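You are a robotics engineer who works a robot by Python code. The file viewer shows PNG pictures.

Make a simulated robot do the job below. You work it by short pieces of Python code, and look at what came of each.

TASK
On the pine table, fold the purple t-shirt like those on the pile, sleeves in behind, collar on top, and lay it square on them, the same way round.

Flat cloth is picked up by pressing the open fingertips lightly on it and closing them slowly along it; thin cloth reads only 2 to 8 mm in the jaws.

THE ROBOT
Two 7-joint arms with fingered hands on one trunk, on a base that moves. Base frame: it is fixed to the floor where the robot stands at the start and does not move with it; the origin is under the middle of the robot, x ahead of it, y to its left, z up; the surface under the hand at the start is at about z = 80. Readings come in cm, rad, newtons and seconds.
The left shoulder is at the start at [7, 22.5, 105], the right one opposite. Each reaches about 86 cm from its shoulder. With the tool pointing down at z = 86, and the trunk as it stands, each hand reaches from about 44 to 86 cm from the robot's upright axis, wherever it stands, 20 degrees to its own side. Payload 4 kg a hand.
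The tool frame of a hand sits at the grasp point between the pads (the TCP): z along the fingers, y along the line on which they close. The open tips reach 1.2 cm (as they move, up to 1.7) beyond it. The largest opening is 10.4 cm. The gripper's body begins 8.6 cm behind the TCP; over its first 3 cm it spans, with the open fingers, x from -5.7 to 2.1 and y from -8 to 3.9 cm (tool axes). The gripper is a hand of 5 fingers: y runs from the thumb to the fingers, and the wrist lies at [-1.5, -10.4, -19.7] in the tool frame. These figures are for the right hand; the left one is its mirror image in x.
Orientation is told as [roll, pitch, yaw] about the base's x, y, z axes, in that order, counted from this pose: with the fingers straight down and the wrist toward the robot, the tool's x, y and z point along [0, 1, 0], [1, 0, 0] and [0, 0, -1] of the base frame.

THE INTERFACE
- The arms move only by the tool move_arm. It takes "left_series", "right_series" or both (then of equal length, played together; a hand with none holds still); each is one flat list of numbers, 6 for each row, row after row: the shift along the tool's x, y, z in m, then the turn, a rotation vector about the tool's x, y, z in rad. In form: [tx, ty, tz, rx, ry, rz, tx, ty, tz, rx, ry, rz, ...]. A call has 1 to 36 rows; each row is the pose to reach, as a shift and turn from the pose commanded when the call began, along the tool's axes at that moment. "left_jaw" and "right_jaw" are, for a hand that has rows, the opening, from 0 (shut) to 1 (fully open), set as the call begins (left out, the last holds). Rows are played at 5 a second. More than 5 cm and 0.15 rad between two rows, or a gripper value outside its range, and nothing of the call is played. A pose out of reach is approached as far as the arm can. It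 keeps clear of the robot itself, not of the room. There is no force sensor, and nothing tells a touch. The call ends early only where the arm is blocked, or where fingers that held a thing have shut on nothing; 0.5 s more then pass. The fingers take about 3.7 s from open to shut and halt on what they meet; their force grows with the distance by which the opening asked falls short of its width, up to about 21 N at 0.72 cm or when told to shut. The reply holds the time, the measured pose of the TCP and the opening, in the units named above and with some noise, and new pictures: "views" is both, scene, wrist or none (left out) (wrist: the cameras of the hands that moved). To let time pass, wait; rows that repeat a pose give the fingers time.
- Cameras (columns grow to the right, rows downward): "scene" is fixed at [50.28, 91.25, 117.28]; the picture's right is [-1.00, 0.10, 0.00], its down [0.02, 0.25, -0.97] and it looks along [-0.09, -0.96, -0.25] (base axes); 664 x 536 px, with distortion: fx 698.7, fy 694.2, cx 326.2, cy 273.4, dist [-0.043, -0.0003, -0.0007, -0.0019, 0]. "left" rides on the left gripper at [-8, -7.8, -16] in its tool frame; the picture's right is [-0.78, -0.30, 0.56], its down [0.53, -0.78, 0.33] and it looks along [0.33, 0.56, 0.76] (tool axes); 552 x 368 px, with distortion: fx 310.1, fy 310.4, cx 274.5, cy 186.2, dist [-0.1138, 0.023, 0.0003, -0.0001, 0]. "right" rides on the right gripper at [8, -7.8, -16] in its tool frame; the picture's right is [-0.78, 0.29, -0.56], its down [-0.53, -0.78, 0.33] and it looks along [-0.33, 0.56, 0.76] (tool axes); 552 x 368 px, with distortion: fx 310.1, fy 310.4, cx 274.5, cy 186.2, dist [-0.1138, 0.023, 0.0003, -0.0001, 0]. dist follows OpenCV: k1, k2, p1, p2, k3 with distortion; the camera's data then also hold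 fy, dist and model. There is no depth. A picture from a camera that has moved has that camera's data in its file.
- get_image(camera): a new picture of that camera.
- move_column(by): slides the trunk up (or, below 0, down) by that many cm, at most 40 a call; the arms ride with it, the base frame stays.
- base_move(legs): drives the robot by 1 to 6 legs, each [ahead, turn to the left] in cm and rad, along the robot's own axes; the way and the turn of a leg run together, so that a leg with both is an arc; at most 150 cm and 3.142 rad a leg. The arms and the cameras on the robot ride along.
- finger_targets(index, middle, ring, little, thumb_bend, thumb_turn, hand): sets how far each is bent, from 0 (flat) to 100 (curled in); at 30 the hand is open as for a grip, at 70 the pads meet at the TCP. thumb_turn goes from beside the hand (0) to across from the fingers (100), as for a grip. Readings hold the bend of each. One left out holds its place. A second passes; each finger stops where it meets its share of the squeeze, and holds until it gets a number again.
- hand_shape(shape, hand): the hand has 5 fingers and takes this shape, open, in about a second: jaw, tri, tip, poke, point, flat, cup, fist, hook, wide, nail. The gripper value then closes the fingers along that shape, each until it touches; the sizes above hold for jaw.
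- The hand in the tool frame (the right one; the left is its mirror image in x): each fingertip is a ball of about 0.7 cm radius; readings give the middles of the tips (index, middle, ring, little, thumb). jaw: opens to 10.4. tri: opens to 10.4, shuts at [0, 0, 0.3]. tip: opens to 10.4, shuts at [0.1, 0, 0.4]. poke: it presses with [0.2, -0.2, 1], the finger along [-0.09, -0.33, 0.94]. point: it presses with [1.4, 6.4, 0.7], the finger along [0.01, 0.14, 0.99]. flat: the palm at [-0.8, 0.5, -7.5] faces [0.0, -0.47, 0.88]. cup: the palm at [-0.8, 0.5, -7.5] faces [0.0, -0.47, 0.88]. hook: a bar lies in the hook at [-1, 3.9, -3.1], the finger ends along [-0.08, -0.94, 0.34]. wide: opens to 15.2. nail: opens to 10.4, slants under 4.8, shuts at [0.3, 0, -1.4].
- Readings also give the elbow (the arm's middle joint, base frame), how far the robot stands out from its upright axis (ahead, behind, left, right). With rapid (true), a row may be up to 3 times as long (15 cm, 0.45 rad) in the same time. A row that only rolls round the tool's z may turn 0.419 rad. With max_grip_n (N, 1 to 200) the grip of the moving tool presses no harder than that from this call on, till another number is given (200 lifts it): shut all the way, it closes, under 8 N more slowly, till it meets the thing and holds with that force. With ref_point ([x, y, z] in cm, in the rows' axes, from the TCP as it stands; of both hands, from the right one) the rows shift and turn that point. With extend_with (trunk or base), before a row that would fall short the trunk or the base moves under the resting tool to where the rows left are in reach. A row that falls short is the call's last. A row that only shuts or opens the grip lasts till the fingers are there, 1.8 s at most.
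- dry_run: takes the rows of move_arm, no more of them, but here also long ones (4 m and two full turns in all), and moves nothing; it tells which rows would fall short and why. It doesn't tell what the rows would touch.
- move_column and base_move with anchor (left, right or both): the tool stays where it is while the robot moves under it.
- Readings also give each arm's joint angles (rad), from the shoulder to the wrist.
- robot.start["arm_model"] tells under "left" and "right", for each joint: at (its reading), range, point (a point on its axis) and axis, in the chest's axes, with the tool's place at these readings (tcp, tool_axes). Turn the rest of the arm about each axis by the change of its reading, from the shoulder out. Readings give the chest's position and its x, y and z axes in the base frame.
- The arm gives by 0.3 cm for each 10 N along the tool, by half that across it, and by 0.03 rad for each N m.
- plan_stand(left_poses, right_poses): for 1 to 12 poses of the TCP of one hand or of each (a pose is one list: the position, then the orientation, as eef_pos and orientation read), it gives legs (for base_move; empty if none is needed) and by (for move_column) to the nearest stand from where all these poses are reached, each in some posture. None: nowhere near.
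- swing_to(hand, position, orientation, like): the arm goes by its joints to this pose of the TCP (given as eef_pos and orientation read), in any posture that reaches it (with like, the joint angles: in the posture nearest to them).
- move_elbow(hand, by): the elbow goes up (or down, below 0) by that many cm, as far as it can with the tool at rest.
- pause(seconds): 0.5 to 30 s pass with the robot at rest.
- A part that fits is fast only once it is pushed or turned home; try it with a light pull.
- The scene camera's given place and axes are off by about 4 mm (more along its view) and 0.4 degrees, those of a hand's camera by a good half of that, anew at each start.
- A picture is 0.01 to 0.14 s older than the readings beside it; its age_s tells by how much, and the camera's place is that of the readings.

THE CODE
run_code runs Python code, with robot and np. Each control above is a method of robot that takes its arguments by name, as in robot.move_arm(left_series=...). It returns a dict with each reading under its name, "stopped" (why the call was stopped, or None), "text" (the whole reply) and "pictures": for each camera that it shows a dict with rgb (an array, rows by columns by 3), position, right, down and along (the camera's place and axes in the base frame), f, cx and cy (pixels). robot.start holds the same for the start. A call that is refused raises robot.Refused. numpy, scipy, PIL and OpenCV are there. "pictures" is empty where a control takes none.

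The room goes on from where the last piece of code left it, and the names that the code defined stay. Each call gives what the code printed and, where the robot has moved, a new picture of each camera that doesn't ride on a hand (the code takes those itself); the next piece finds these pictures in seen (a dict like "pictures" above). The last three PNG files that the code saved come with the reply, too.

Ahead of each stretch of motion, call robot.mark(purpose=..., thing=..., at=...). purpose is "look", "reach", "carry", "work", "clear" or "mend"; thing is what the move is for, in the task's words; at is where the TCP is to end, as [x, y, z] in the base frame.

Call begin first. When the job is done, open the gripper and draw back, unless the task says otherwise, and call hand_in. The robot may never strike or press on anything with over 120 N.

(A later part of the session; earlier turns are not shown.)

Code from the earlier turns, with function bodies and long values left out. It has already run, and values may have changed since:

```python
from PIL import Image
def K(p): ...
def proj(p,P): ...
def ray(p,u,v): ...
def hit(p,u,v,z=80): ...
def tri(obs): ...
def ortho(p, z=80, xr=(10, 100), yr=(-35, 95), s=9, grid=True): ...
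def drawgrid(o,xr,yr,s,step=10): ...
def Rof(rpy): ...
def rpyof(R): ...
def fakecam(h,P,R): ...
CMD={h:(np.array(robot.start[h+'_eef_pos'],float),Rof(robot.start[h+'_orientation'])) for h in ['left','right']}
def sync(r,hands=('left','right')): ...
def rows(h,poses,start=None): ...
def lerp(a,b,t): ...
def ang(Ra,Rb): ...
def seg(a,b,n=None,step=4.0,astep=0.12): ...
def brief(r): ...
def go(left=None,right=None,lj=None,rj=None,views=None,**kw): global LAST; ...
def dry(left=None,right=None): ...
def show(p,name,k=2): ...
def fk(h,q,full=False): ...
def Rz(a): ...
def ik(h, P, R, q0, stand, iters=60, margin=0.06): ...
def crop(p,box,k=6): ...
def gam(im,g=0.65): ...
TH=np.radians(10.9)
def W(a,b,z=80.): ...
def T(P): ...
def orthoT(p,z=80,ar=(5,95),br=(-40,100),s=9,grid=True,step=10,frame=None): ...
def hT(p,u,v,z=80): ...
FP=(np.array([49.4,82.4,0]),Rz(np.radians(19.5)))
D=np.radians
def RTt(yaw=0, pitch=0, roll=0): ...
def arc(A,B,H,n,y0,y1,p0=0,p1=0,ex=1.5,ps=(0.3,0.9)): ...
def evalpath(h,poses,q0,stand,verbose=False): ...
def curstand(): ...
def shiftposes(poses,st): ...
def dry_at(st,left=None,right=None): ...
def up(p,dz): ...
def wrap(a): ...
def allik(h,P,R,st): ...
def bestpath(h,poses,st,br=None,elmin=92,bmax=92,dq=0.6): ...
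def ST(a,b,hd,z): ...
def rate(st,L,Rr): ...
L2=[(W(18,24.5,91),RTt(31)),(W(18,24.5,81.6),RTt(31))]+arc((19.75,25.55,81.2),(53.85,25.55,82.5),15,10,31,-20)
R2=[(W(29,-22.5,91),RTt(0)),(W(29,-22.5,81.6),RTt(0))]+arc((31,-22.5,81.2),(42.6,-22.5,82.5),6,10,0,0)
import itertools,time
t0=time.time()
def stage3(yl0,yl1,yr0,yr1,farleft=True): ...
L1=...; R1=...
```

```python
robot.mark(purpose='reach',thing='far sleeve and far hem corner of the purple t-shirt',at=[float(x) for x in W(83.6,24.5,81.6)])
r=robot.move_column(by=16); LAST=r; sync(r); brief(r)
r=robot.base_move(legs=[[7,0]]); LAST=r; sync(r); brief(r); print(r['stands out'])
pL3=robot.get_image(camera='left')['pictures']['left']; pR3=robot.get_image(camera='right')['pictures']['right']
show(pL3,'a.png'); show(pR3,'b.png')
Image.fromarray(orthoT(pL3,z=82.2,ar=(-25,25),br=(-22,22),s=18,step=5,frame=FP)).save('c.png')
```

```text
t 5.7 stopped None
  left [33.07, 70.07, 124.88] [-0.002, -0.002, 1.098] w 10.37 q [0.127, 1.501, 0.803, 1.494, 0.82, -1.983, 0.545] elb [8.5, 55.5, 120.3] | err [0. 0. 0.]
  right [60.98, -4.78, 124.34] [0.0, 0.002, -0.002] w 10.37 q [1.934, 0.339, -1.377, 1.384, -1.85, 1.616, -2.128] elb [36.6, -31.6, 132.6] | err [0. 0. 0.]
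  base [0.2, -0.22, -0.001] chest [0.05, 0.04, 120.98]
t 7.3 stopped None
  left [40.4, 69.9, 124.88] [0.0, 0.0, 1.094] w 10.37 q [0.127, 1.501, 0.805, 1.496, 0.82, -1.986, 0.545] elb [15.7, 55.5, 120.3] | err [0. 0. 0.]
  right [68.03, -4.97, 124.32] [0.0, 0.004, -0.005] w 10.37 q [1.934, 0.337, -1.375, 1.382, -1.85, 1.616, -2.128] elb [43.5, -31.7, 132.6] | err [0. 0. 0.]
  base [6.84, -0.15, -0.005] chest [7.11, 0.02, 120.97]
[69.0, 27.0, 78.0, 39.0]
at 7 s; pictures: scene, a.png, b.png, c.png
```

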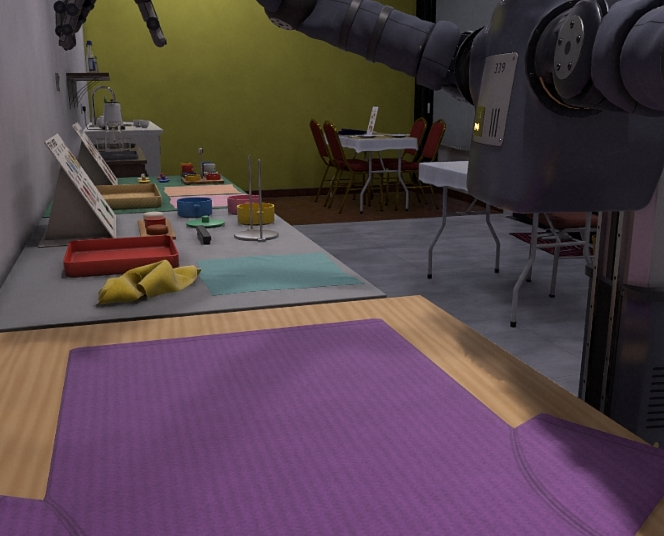

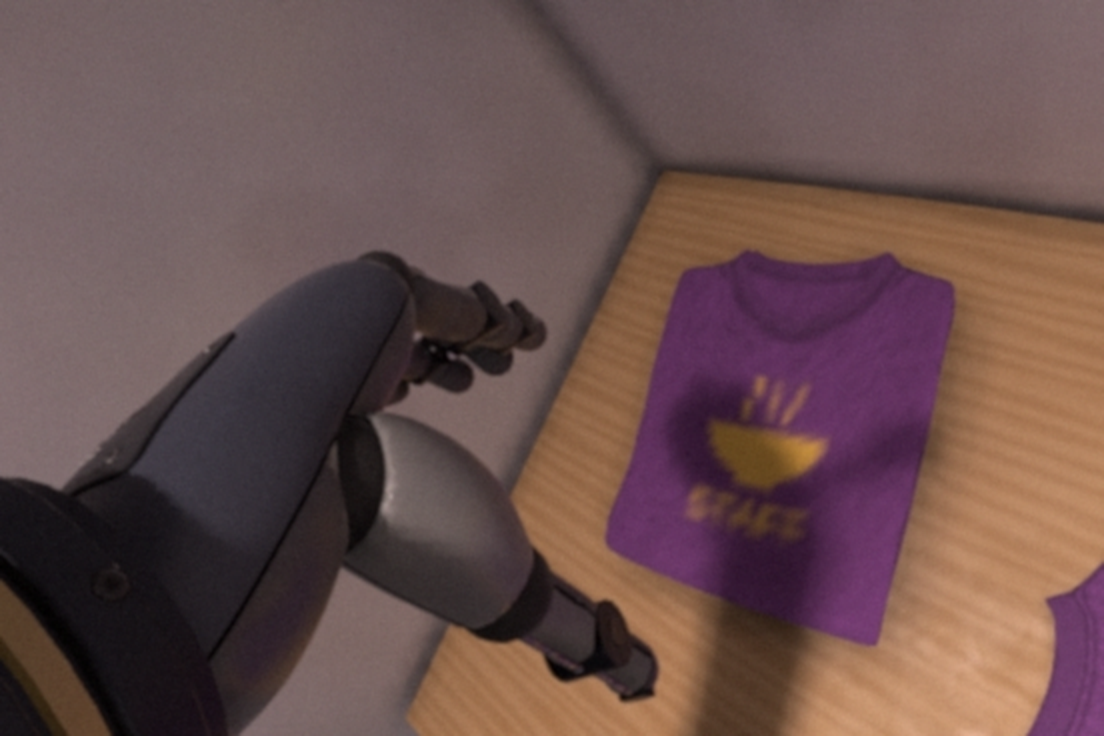

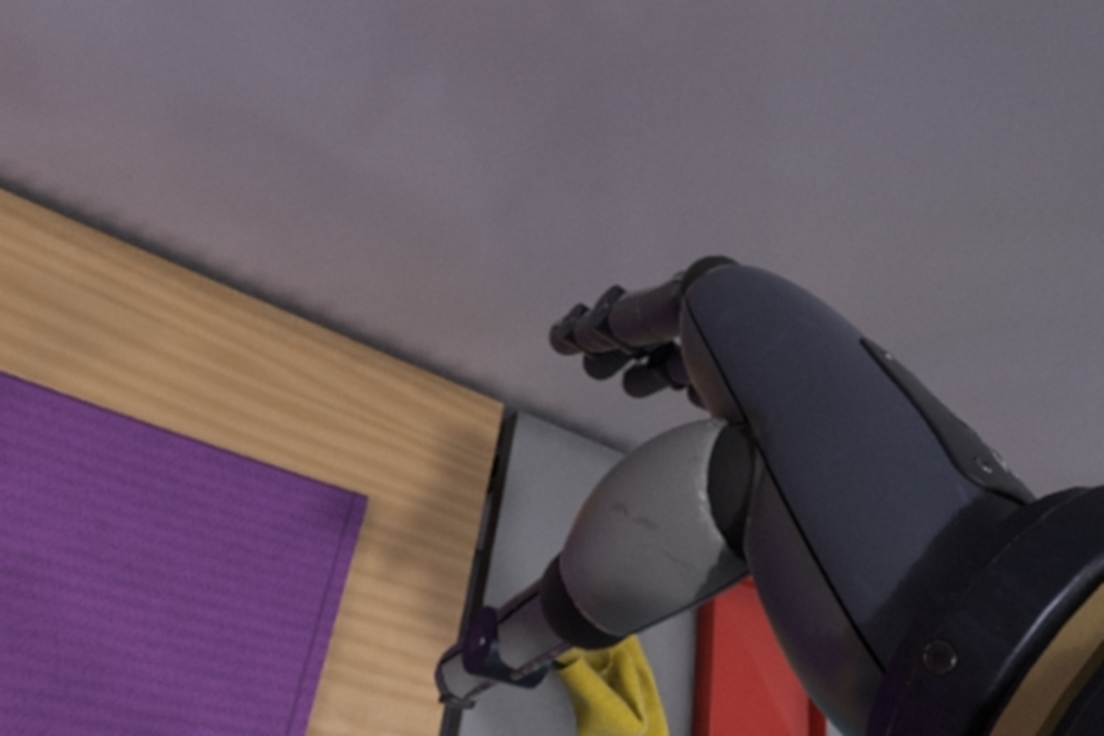

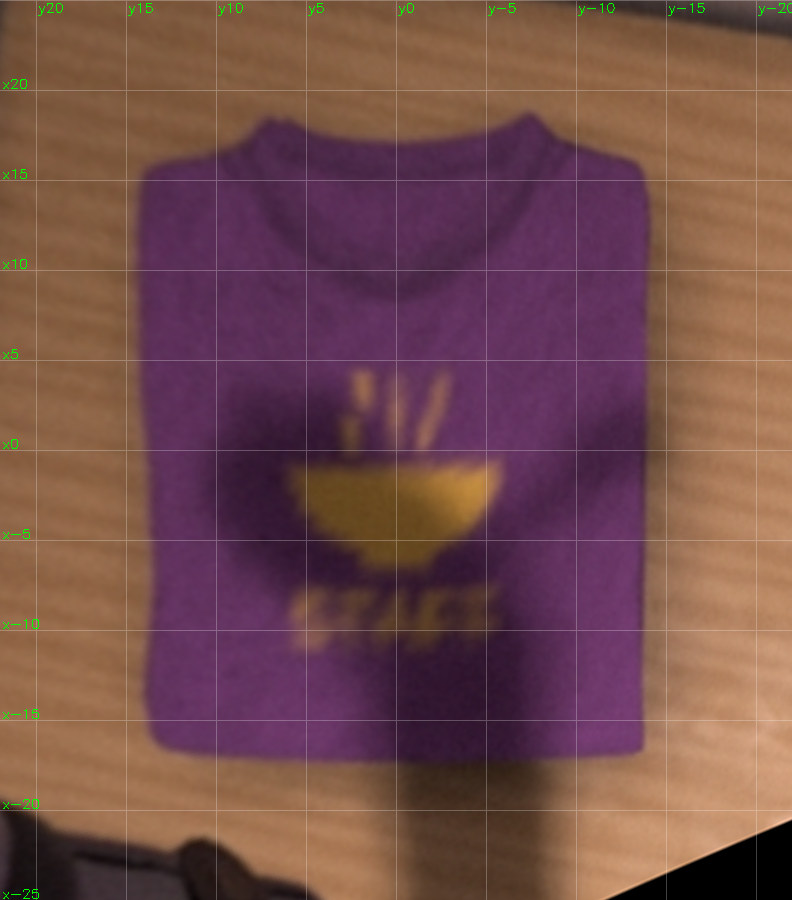

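```python
def ease(a,b,n):
    a=(np.asarray(a[0],float),a[1]);b=(np.asarray(b[0],float),b[1])
    return [lerp(a,b,0.7*u+0.3*(0.5-0.5*np.cos(np.pi*u))) for u in (np.arange(n)+1)/n]
def chk(h,poses):
    ps=[CMD[h]]+list(poses)
    return round(max(np.linalg.norm(ps[i+1][0]-ps[i][0]) for i in range(len(poses))),2),round(max(ang(ps[i+1][1],ps[i][1]) for i in range(len(poses))),3)
aL=ease(CMD['left'],(W(82,25.4,87),RTt(-31)),20); aR=ease(CMD['right'],(W(72.4,-22.5,87),RTt(0)),20)
print(chk('left',aL),chk('right',aR))
t=dry_at(curstand(),aL+L1[1:],aR+R1[1:]); print(t)
if 'every row' in t:
    r=go(aL,aR,lj=0.385,rj=0.385,views='wrist')
    pL4=r['pictures']['left'];pR4=r['pictures']['right']
    print(r['left_fingertips'],r['right_fingertips'],r['left_bend'],r['right_bend'])
    show(pL4,'a.png'); show(pR4,'b.png')
```

```text
(np.float64(3.48), np.float64(0.084)) (np.float64(2.23), np.float64(0.011))
every row is in reach
t 12.9 stopped None
  left [75.62, 40.49, 87.06] [0.0, -0.002, -0.347] w 4.03 q [0.843, 0.63, -0.384, 0.948, 0.998, -1.119, -0.494] elb [35.6, 41.2, 104.3] | err [-0.1   0.04  0.06]
  right [75.3, -8.45, 87.08] [-0.005, 0.0, 0.192] w 4.0 q [1.342, 0.398, -1.641, 1.244, -2.231, 0.892, -2.238] elb [44.3, -33.6, 113.8] | err [-0.05 -0.05  0.08]
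  base [6.81, -0.15, -0.005] chest [7.02, -0.0, 120.96]
[[-0.57, 2.71, 0.4], [1.15, 2.75, 0.42], [2.65, 2.79, 0.0], [4.16, 3.04, -1.3], [-0.04, -2.84, 0.29]] [[0.6, 2.71, 0.44], [-1.09, 2.79, 0.42], [-2.68, 2.8, -0.01], [-4.32, 2.86, -1.21], [0.03, -2.78, 0.29]] [55.0, 55.0, 54.0, 54.0, 54.0, 100.0] [55.0, 54.0, 54.0, 55.0, 55.0, 100.0]
at 13 s; pictures: scene, a.png, b.png
```

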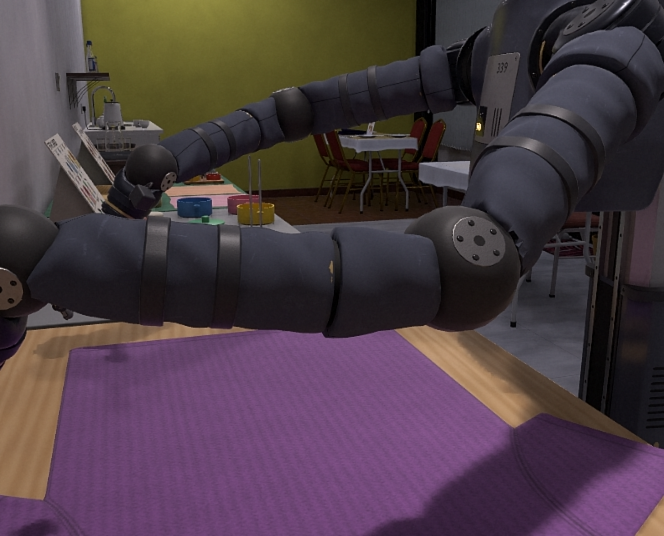

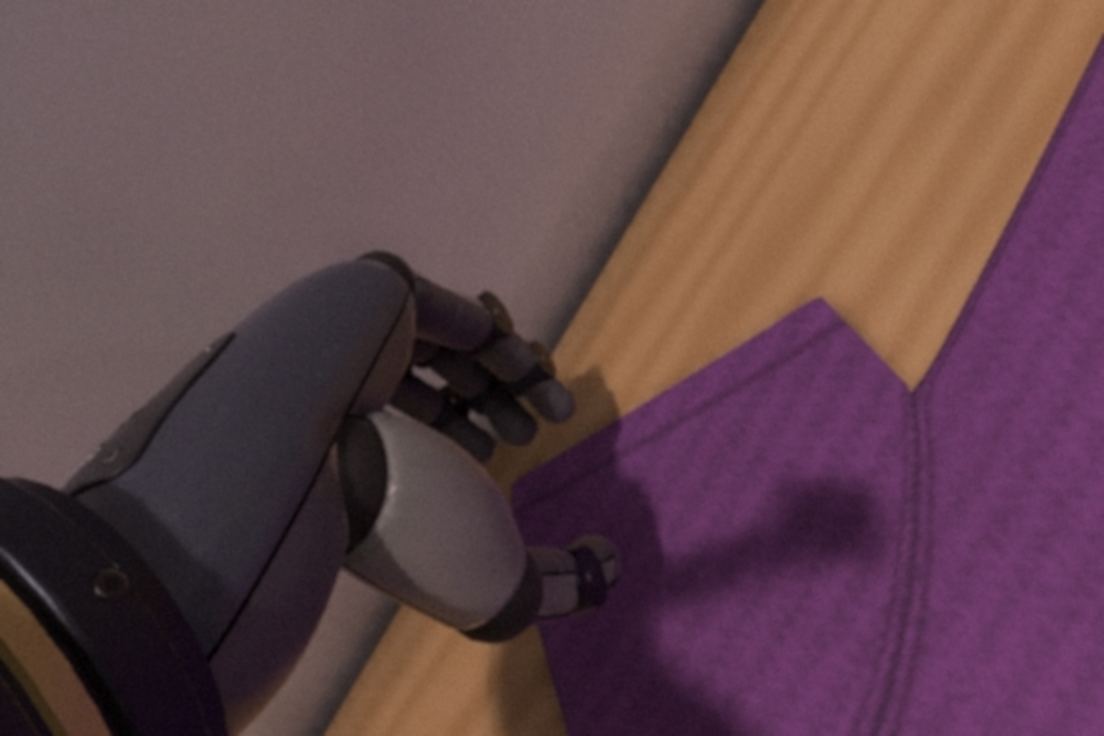

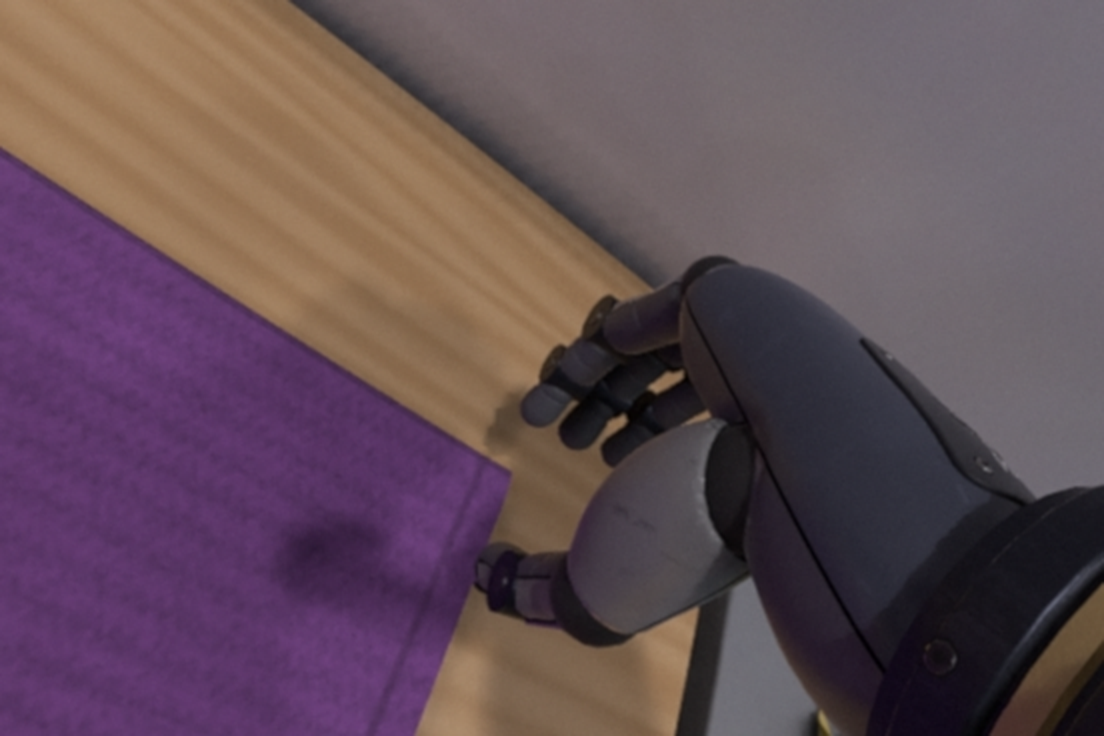

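```python
def t2(obs):
    X,e=tri([(p,u/2-.25,v/2-.25) for p,u,v in obs]); return T(X).round(2),e
def h2(p,u,v,z=80): return T(hit(p,u/2-.25,v/2-.25,z)).round(2)
print('hem corner',t2([(p0_right,469,393),(pR3,367,496),(pR4,511,472)]),h2(pR4,511,472))
print('cuff low',t2([(p0_left,699,97),(pL4,822,297)]),h2(pL4,822,297))
print('armpit',t2([(p0_left,718,140),(pL4,913,392)]),h2(pL4,913,392))
print('cuff tip',h2(pL4,511,484))
Image.fromarray(orthoT(pL4,z=80.1,ar=(65,95),br=(5,40),s=25,step=5)).save('a.png')
Image.fromarray(orthoT(pR4,z=80.1,ar=(62,92),br=(-35,0),s=25,step=5)).save('b.png')
```

```text
hem corner (array([ 75.46, -24.45,  80.37]), [array([-0.3, -0.6]), array([0.3, 0.2]), array([-0.3,  0.8])]) [ 75.71 -24.61  80.  ]
cuff low (array([80.46, 14.79, 80.61]), [array([ 0.2, -0.3]), array([-0.3,  0.6])]) [80.72 14.53 80.  ]
armpit (array([76.09, 16.63, 79.91]), [array([ 0.1, -0.1]), array([-0.1,  0.2])]) [76.07 16.64 80.  ]
cuff tip [89.24 28.01 80.  ]
at 13 s; pictures: a.png, b.png
```

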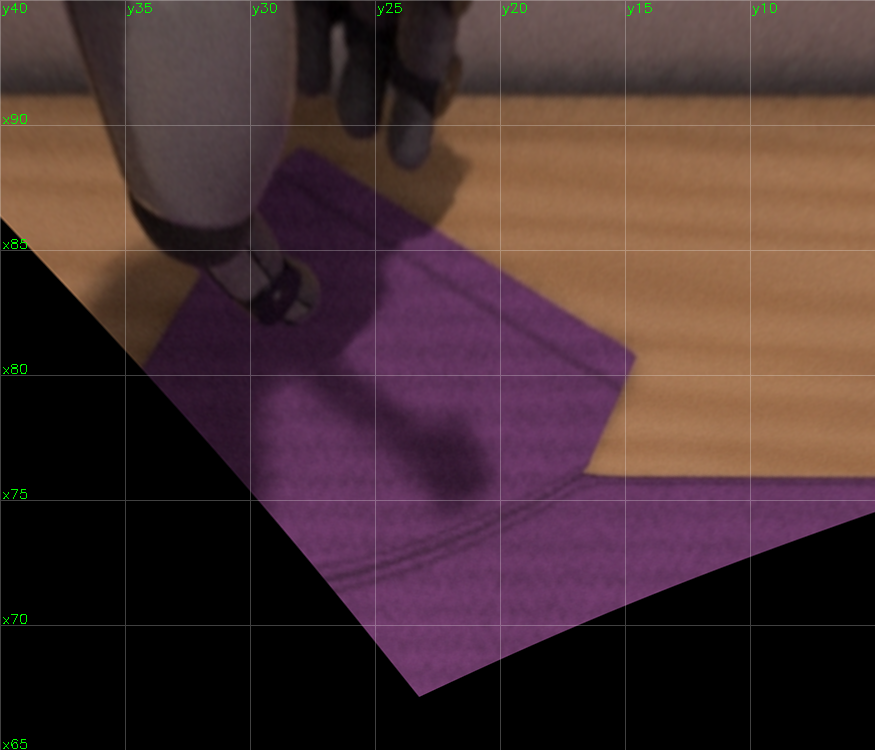

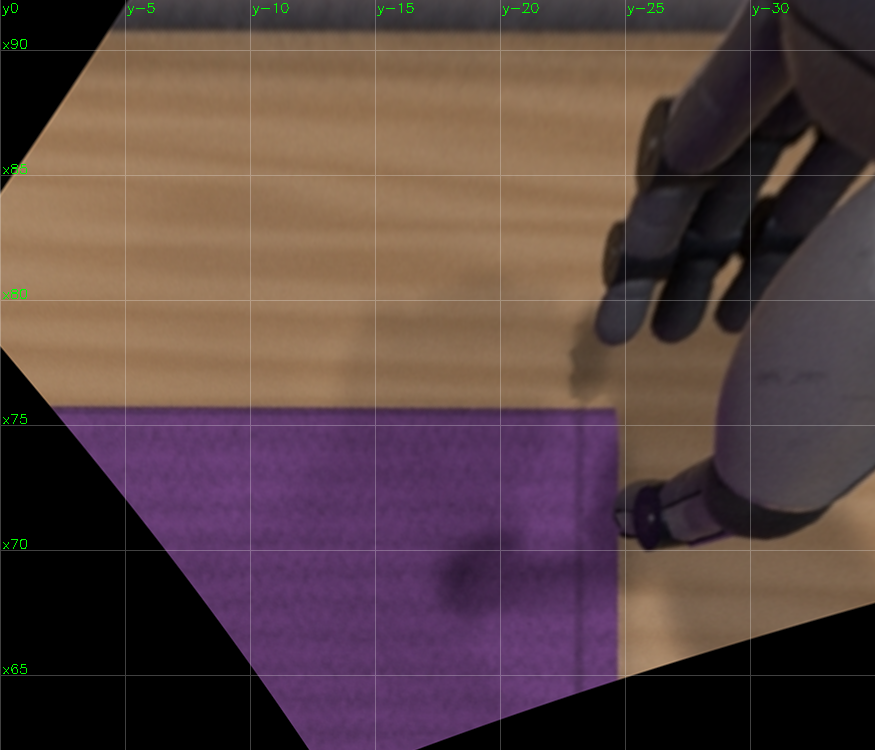

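```python
def tips(r,h):
    R=Rof(r[h+'_orientation']);P=np.array(r[h+'_eef_pos'])
    return np.array([T(P+R@np.array(t)) for t in r[h+'_fingertips']]).round(2)
def tipinfo(r):
    for h in ['left','right']: print(h,'T',T(r[h+'_eef_pos']).round(2),'tips',tips(r,h)[[0,1,4]].tolist(),'tool',[r[h+'_fingertips'][i] for i in (0,1,4)],r[h+'_bend'])
RL=RTt(-32,1.2);RR=RTt(0,1.2)
dL=[(W(*p),RL) for p in [(82.7,25.1,85),(83.2,24.85,83.2),(83.35,24.74,82.1),(83.35,24.74,81.5),(83.35,24.74,81.2)]]
dR=[(W(*p),RR) for p in [(72.4,-22.2,85),(72.45,-22,83.2),(72.45,-22,82.1),(72.45,-22,81.5),(72.45,-22,81.2)]]
r=go(dL,dR,views='wrist'); tipinfo(r)
show(r['pictures']['left'],'a.png'); show(r['pictures']['right'],'b.png')
```

```text
t 14.5 stopped None
  left [77.07, 40.08, 81.36] [0.004, -0.019, -0.365] w 4.01 q [0.871, 0.534, -0.38, 0.703, 1.025, -0.974, -0.677] elb [37.3, 38.6, 103.8] | err [-0.1   0.03  0.16]
  right [75.31, -7.95, 81.4] [0.0, -0.017, 0.192] w 4.0 q [1.25, 0.347, -1.669, 1.145, -2.323, 0.784, -2.192] elb [43.9, -32.0, 110.8] | err [ 0.01 -0.05  0.2 ]
  base [6.81, -0.15, -0.005] chest [6.98, -0.02, 120.96]
left T [83.26 24.78 81.36] tips [[85.27, 22.87, 81.01], [86.21, 24.31, 81.0], [80.83, 26.24, 81.02]] tool [[-0.57, 2.71, 0.4], [1.15, 2.75, 0.42], [-0.04, -2.84, 0.29]] [55.0, 55.0, 54.0, 54.0, 54.0, 100.0]
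right T [ 72.45 -22.05  81.4 ] tips [[75.16, -21.44, 81.01], [75.25, -23.13, 81.03], [69.67, -22.02, 81.06]] tool [[0.6, 2.71, 0.44], [-1.09, 2.79, 0.42], [0.03, -2.78, 0.29]] [55.0, 54.0, 54.0, 55.0, 55.0, 100.0]
at 14 s; pictures: scene, a.png, b.png
```

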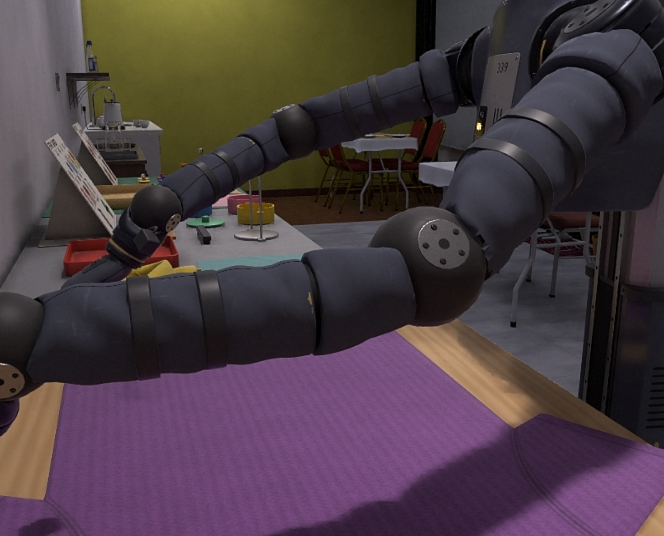

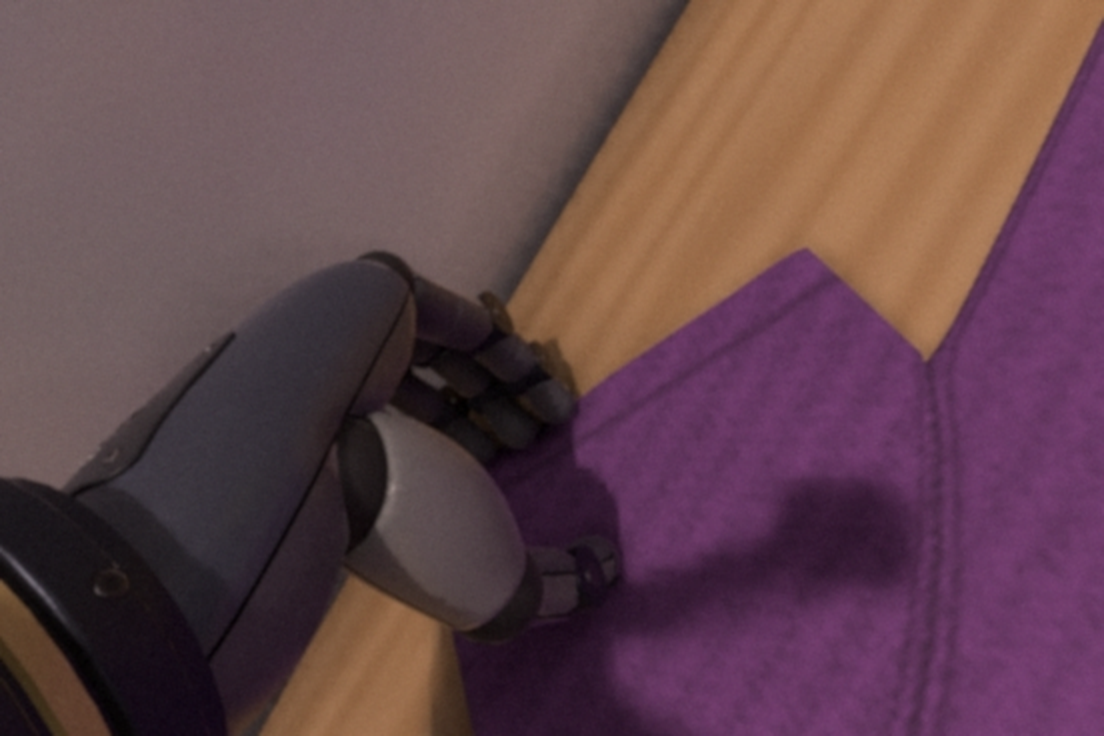

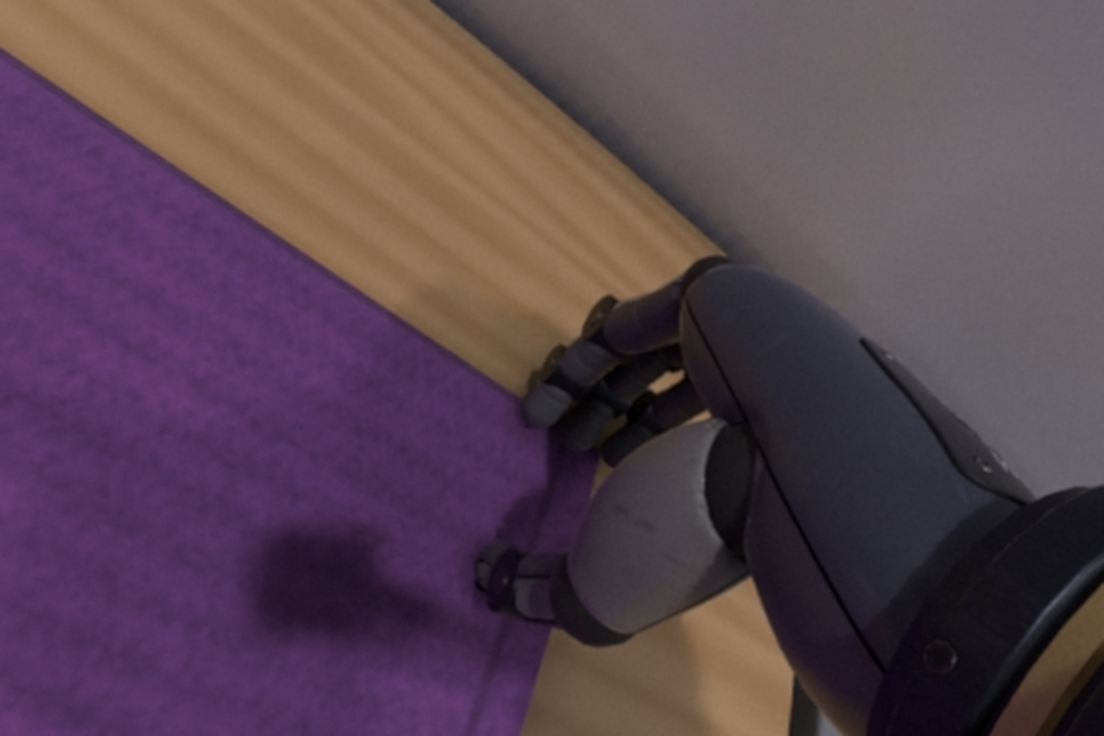

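```python
r=robot.pause(seconds=0.5); LAST=r; brief(r); tipinfo(r)
```

```text
t 15.0 stopped None
  left [77.05, 40.09, 81.36] [0.003, -0.017, -0.367] w 4.09 q [0.869, 0.536, -0.38, 0.703, 1.025, -0.976, -0.677] elb [37.3, 38.6, 103.8] | err [-0.12  0.04  0.16]
  right [75.28, -7.94, 81.4] [0.0, -0.017, 0.192] w 3.98 q [1.25, 0.347, -1.67, 1.145, -2.323, 0.784, -2.19] elb [43.9, -32.0, 110.8] | err [-0.02 -0.04  0.2 ]
  base [6.81, -0.15, -0.005] chest [6.97, -0.02, 120.96]
left T [83.24 24.8  81.36] tips [[85.25, 22.88, 81.0], [86.19, 24.32, 80.99], [80.81, 26.26, 81.02]] tool [[-0.57, 2.71, 0.4], [1.15, 2.75, 0.42], [-0.04, -2.84, 0.29]] [55.0, 55.0, 54.0, 54.0, 54.0, 100.0]
right T [ 72.42 -22.03  81.4 ] tips [[75.14, -21.43, 81.01], [75.22, -23.12, 81.03], [69.65, -22.01, 81.06]] tool [[0.6, 2.71, 0.44], [-1.09, 2.79, 0.42], [0.03, -2.78, 0.29]] [55.0, 54.0, 54.0, 55.0, 55.0, 100.0]
at 15 s; pictures: scene
```

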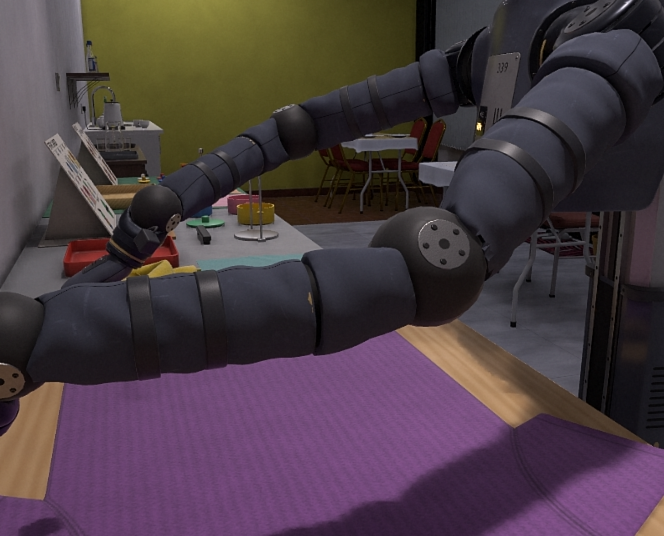

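```python
r=go([(W(83.35,24.74,81.05),RL)],[(W(72.45,-22,81.05),RR)]); tipinfo(r)
```

```text
t 15.4 stopped None
  left [77.04, 40.11, 81.39] [0.005, -0.017, -0.365] w 3.92 q [0.871, 0.536, -0.38, 0.7, 1.025, -0.974, -0.679] elb [37.3, 38.6, 103.9] | err [-0.13  0.06  0.34]
  right [75.26, -7.99, 81.38] [0.0, -0.019, 0.192] w 4.01 q [1.248, 0.349, -1.67, 1.145, -2.325, 0.784, -2.19] elb [43.9, -32.0, 110.7] | err [-0.04 -0.09  0.33]
  base [6.81, -0.15, -0.005] chest [6.93, -0.06, 120.96]
left T [83.23 24.82 81.39] tips [[85.24, 22.9, 81.03], [86.18, 24.34, 81.02], [80.81, 26.28, 81.05]] tool [[-0.57, 2.71, 0.4], [1.15, 2.75, 0.42], [-0.04, -2.84, 0.29]] [54.0, 55.0, 54.0, 54.0, 56.0, 100.0]
right T [ 72.39 -22.08  81.38] tips [[75.11, -21.47, 80.99], [75.19, -23.16, 81.01], [69.62, -22.05, 81.04]] tool [[0.6, 2.71, 0.44], [-1.09, 2.79, 0.42], [0.03, -2.78, 0.29]] [55.0, 54.0, 54.0, 55.0, 55.0, 100.0]
at 16 s; pictures: scene
```

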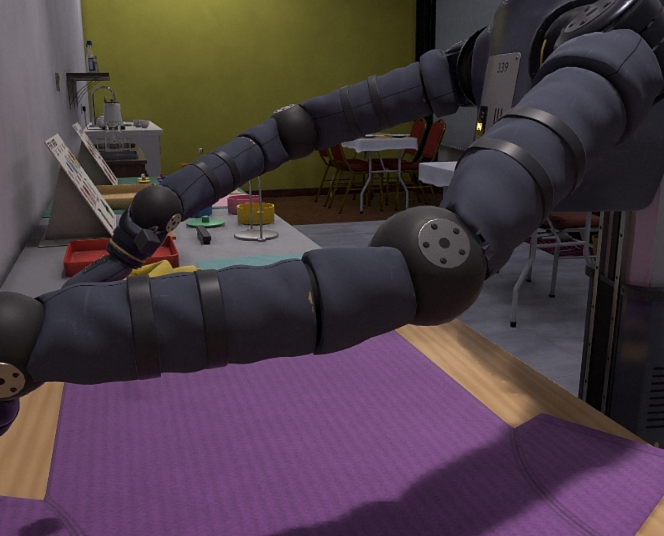

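```python
def closing(P,R,dirn,shift,n=7,hold=2,z=81.15):
    P=np.array(P,float); d=np.array([dirn[0],dirn[1],0.]); out=[]
    for i in range(1,n+1+hold):
        Q=P+d*shift*min(1,(i+0.5)/n); Q[2]=z; out.append((W(*Q),R))
    return out
cL=closing((83.35,24.74,0),RL,(-np.cos(D(-32)),-np.sin(D(-32))),1.9); cR=closing((72.45,-22,0),RR,(-1,0),1.9)
r=go(cL,cR,lj=0,rj=0,views='wrist'); tipinfo(r)
show(r['pictures']['left'],'a.png'); show(r['pictures']['right'],'b.png')
```

```text
t 17.8 stopped None
  left [75.33, 40.74, 81.48] [0.005, -0.021, -0.367] w 0.0 q [0.792, 0.585, -0.363, 0.829, 1.031, -0.998, -0.63] elb [35.3, 40.0, 102.7] | err [-0.07  0.    0.33]
  right [73.45, -8.3, 81.47] [0.0, -0.021, 0.192] w 0.0 q [1.244, 0.4, -1.674, 1.253, -2.379, 0.817, -2.122] elb [43.4, -33.7, 110.8] | err [ 0.01 -0.04  0.32]
  base [6.81, -0.15, -0.005] chest [6.94, -0.03, 120.96]
left T [81.67 25.76 81.48] tips [[81.58, 25.02, 81.06], [82.49, 26.54, 80.99], [80.91, 26.18, 81.08]] tool [[-0.68, 0.3, 0.42], [1.09, 0.27, 0.5], [-0.05, -0.88, 0.38]] [68.0, 71.0, 72.0, 72.0, 70.0, 100.0]
right T [ 70.56 -22.04  81.47] tips [[71.18, -21.45, 80.95], [70.93, -23.07, 80.93], [69.59, -21.99, 81.06]] tool [[0.59, 0.61, 0.53], [-1.03, 0.36, 0.55], [0.05, -0.97, 0.39]] [68.0, 70.0, 71.0, 72.0, 70.0, 100.0]
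at 18 s; pictures: scene, a.png, b.png
```

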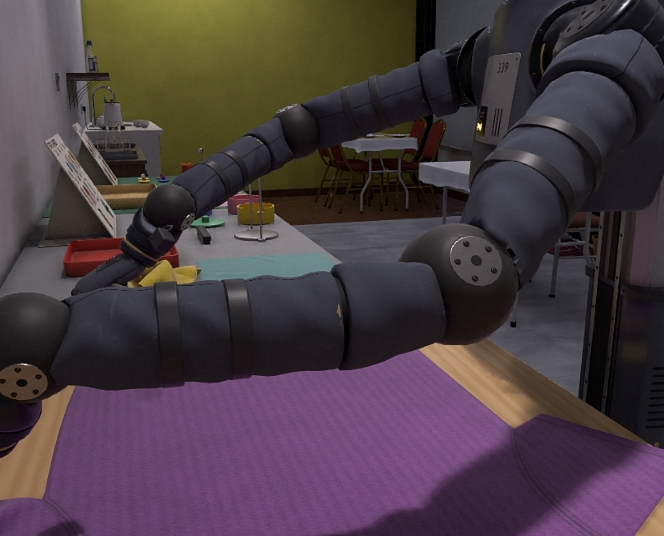

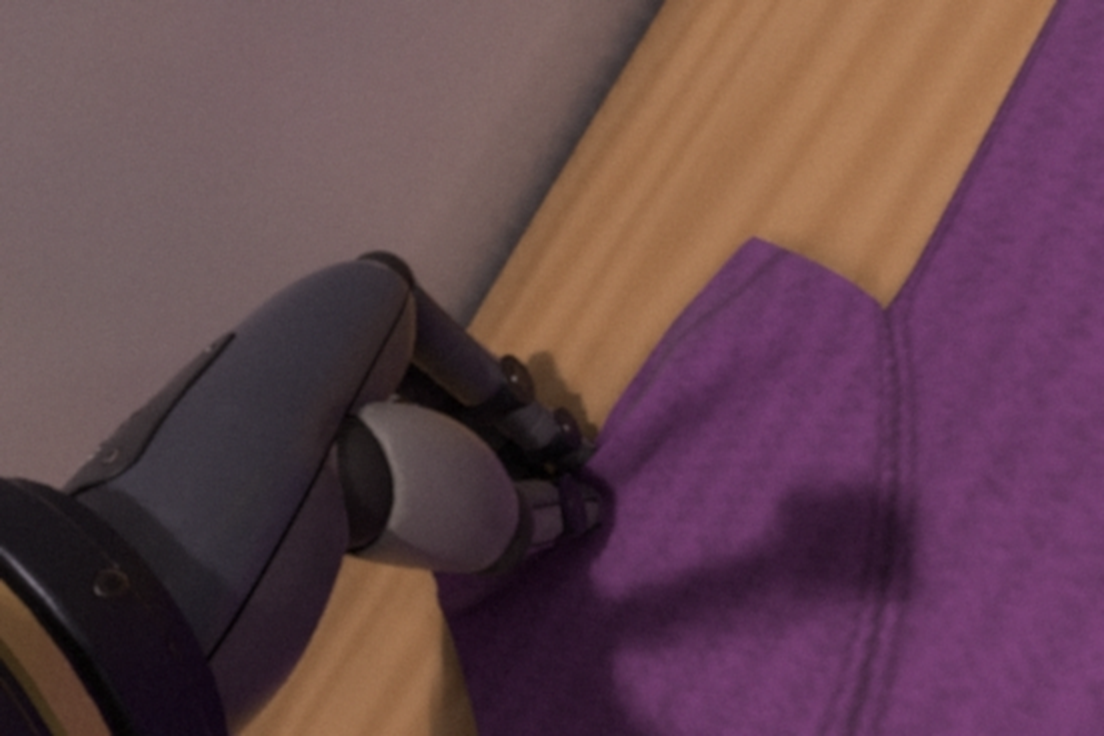

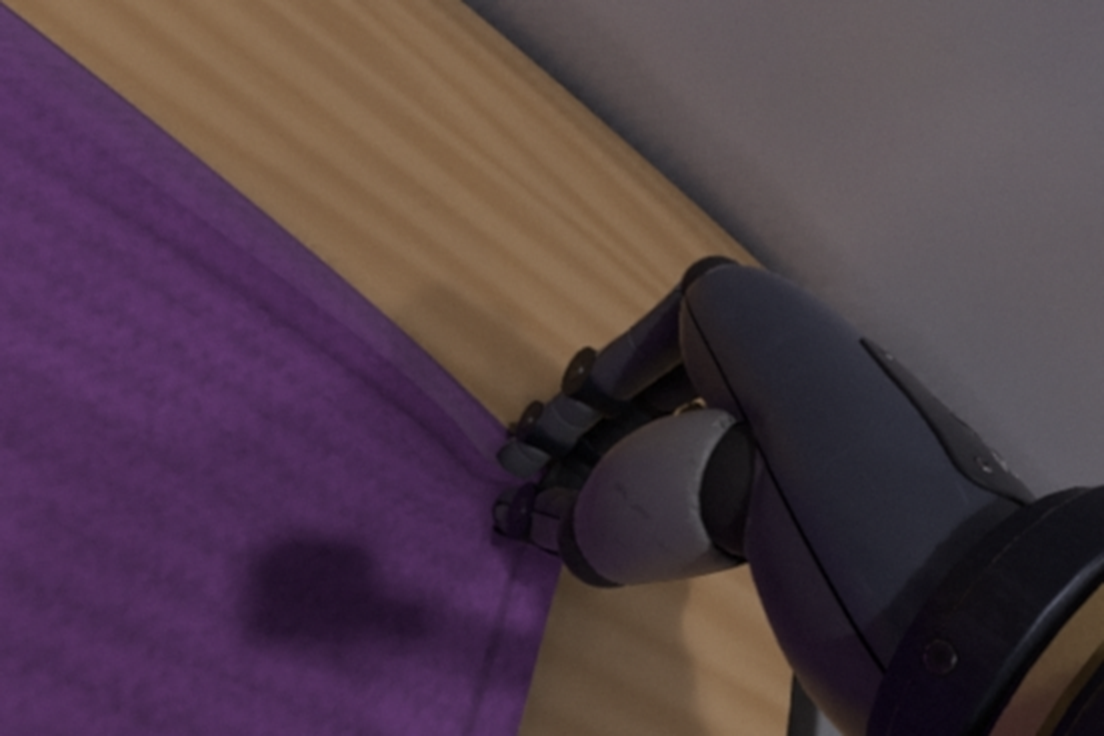

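```python
fL=arc((81.74,25.75,81.4),(48.3,25.75,82.8),15,18,-32,20,1.2,1.2); fR=arc((70.55,-22,81.4),(59.4,-22,82.6),5.5,18,0,0,1.2,1.2)
print([T(p[0]).round(1).tolist() for p in fL]); print([T(p[0]).round(1).tolist() for p in fR]); print(chk('left',fL))
print(dry_at(curstand(),fL,fR))
robot.mark(purpose='work',thing='far side and sleeve of the purple t-shirt',at=[float(x) for x in fL[-1][0]])
r=go(fL[:5],fR[:5],views='wrist'); tipinfo(r)
show(r['pictures']['left'],'a.png'); show(r['pictures']['right'],'b.png')
```

```text
[[81.4, 25.7, 83.0], [80.6, 25.7, 84.7], [79.4, 25.7, 86.7], [77.8, 25.7, 88.7], [75.9, 25.8, 90.8], [73.7, 25.7, 92.7], [71.1, 25.8, 94.6], [68.2, 25.7, 96.1], [65.0, 25.7, 97.1], [61.9, 25.8, 96.4], [59.0, 25.7, 95.1], [56.4, 25.8, 93.5], [54.1, 25.7, 91.7], [52.2, 25.8, 89.8], [50.6, 25.7, 87.9], [49.5, 25.7, 86.0], [48.7, 25.7, 84.3], [48.3, 25.7, 82.8]]
[[70.4, -22.0, 82.0], [70.2, -22.0, 82.6], [69.8, -22.0, 83.3], [69.3, -22.0, 84.1], [68.7, -22.0, 84.9], [67.9, -22.0, 85.7], [67.1, -22.0, 86.4], [66.1, -22.0, 87.1], [65.0, -22.0, 87.5], [63.9, -22.0, 87.3], [62.9, -22.0, 86.9], [62.0, -22.0, 86.3], [61.3, -22.0, 85.7], [60.6, -22.0, 85.0], [60.1, -22.0, 84.4], [59.8, -22.0, 83.7], [59.5, -22.0, 83.1], [59.4, -22.0, 82.6]]
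(np.float64(3.31), np.float64(0.063))
every row is in reach
t 20.3 stopped None
  left [69.59, 39.66, 90.78] [0.002, -0.017, -0.155] w 0.0 q [0.6, 0.78, -0.293, 1.452, 0.867, -1.211, -0.026] elb [29.2, 45.2, 102.3] | err [-0.1   0.02  0.03]
  right [71.52, -8.62, 84.94] [0.0, -0.019, 0.192] w 0.0 q [1.295, 0.476, -1.663, 1.424, -2.377, 0.911, -2.079] elb [42.9, -36.0, 112.5] | err [-0.07 -0.    0.06]
  base [6.81, -0.15, -0.005] chest [7.06, -0.01, 120.95]
left T [75.83 25.79 90.78] tips [[76.14, 24.81, 90.32], [76.31, 26.87, 90.34], [75.12, 25.96, 90.4]] tool [[-0.82, 0.61, 0.47], [1.18, 0.07, 0.44], [-0.08, -0.74, 0.37]] [67.0, 71.0, 72.0, 72.0, 70.0, 100.0]
right T [ 68.6  -21.99  84.94] tips [[69.13, -21.62, 84.49], [68.99, -23.21, 84.43], [67.59, -22.11, 84.53]] tool [[0.37, 0.52, 0.46], [-1.22, 0.38, 0.52], [-0.12, -1.02, 0.39]] [67.0, 70.0, 71.0, 72.0, 70.0, 100.0]
at 21 s; pictures: scene, a.png, b.png
```

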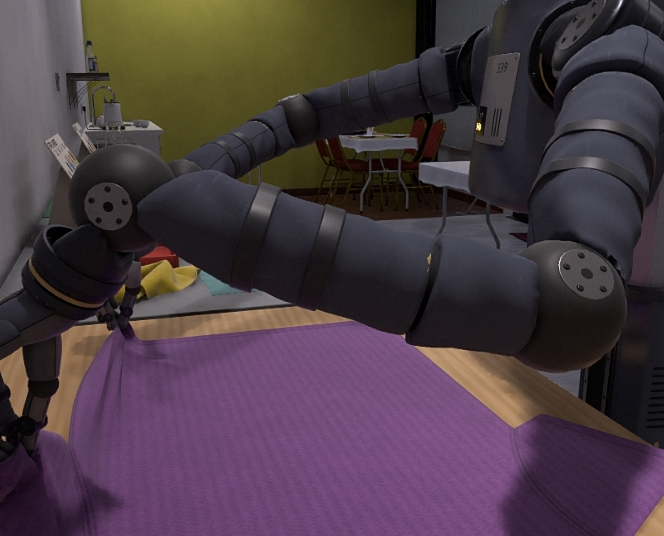

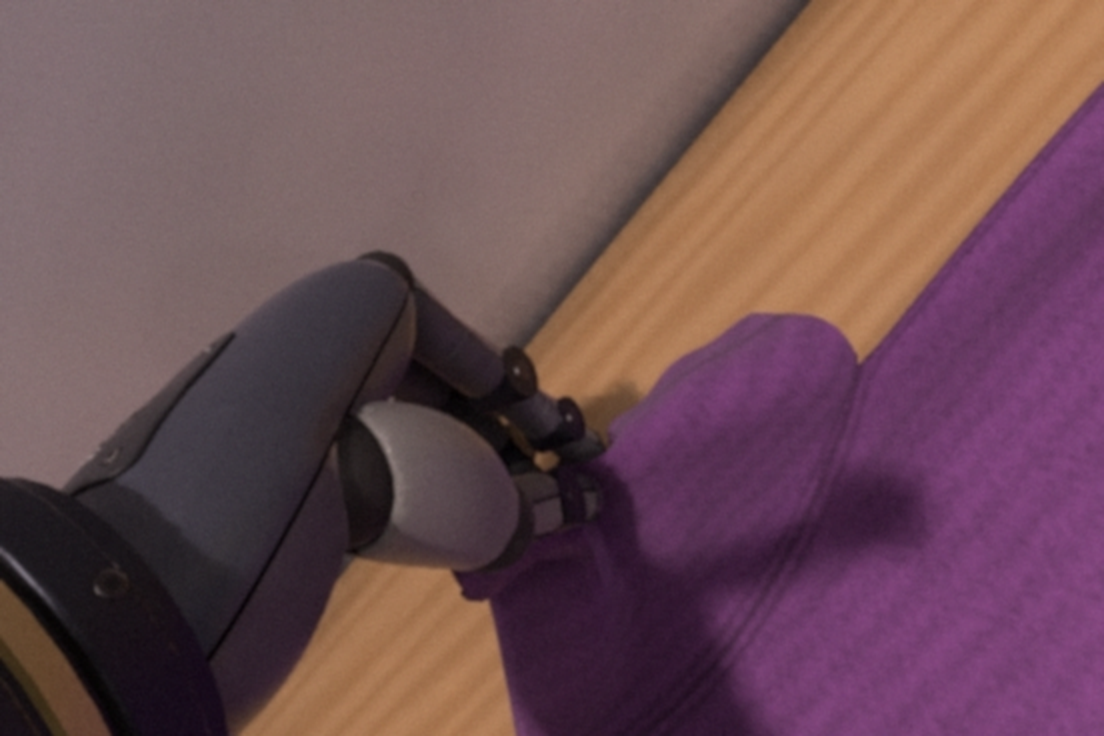

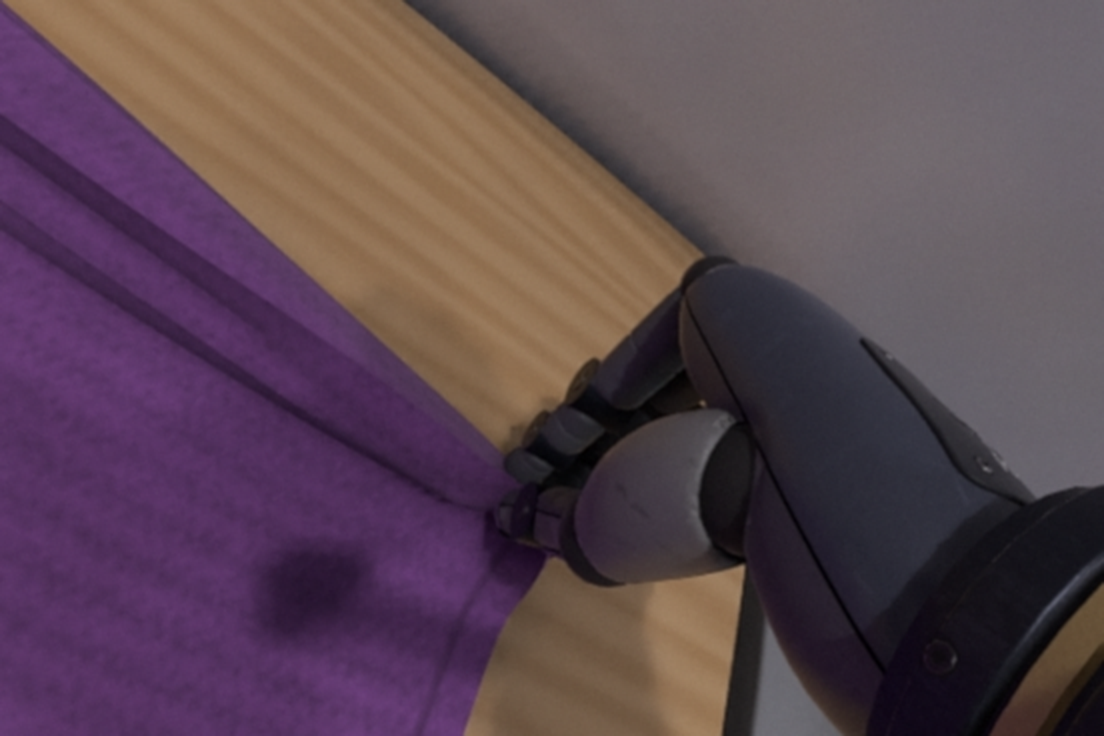

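```python
ps=seen['scene']
gam(crop(ps,(0,270,260,536),4)).save('a.png')
Image.fromarray(orthoT(ps,z=80.2,ar=(15,90),br=(-35,40),s=12,step=5)).save('b.png')
```

```text
at 21 s; pictures: a.png, b.png
```

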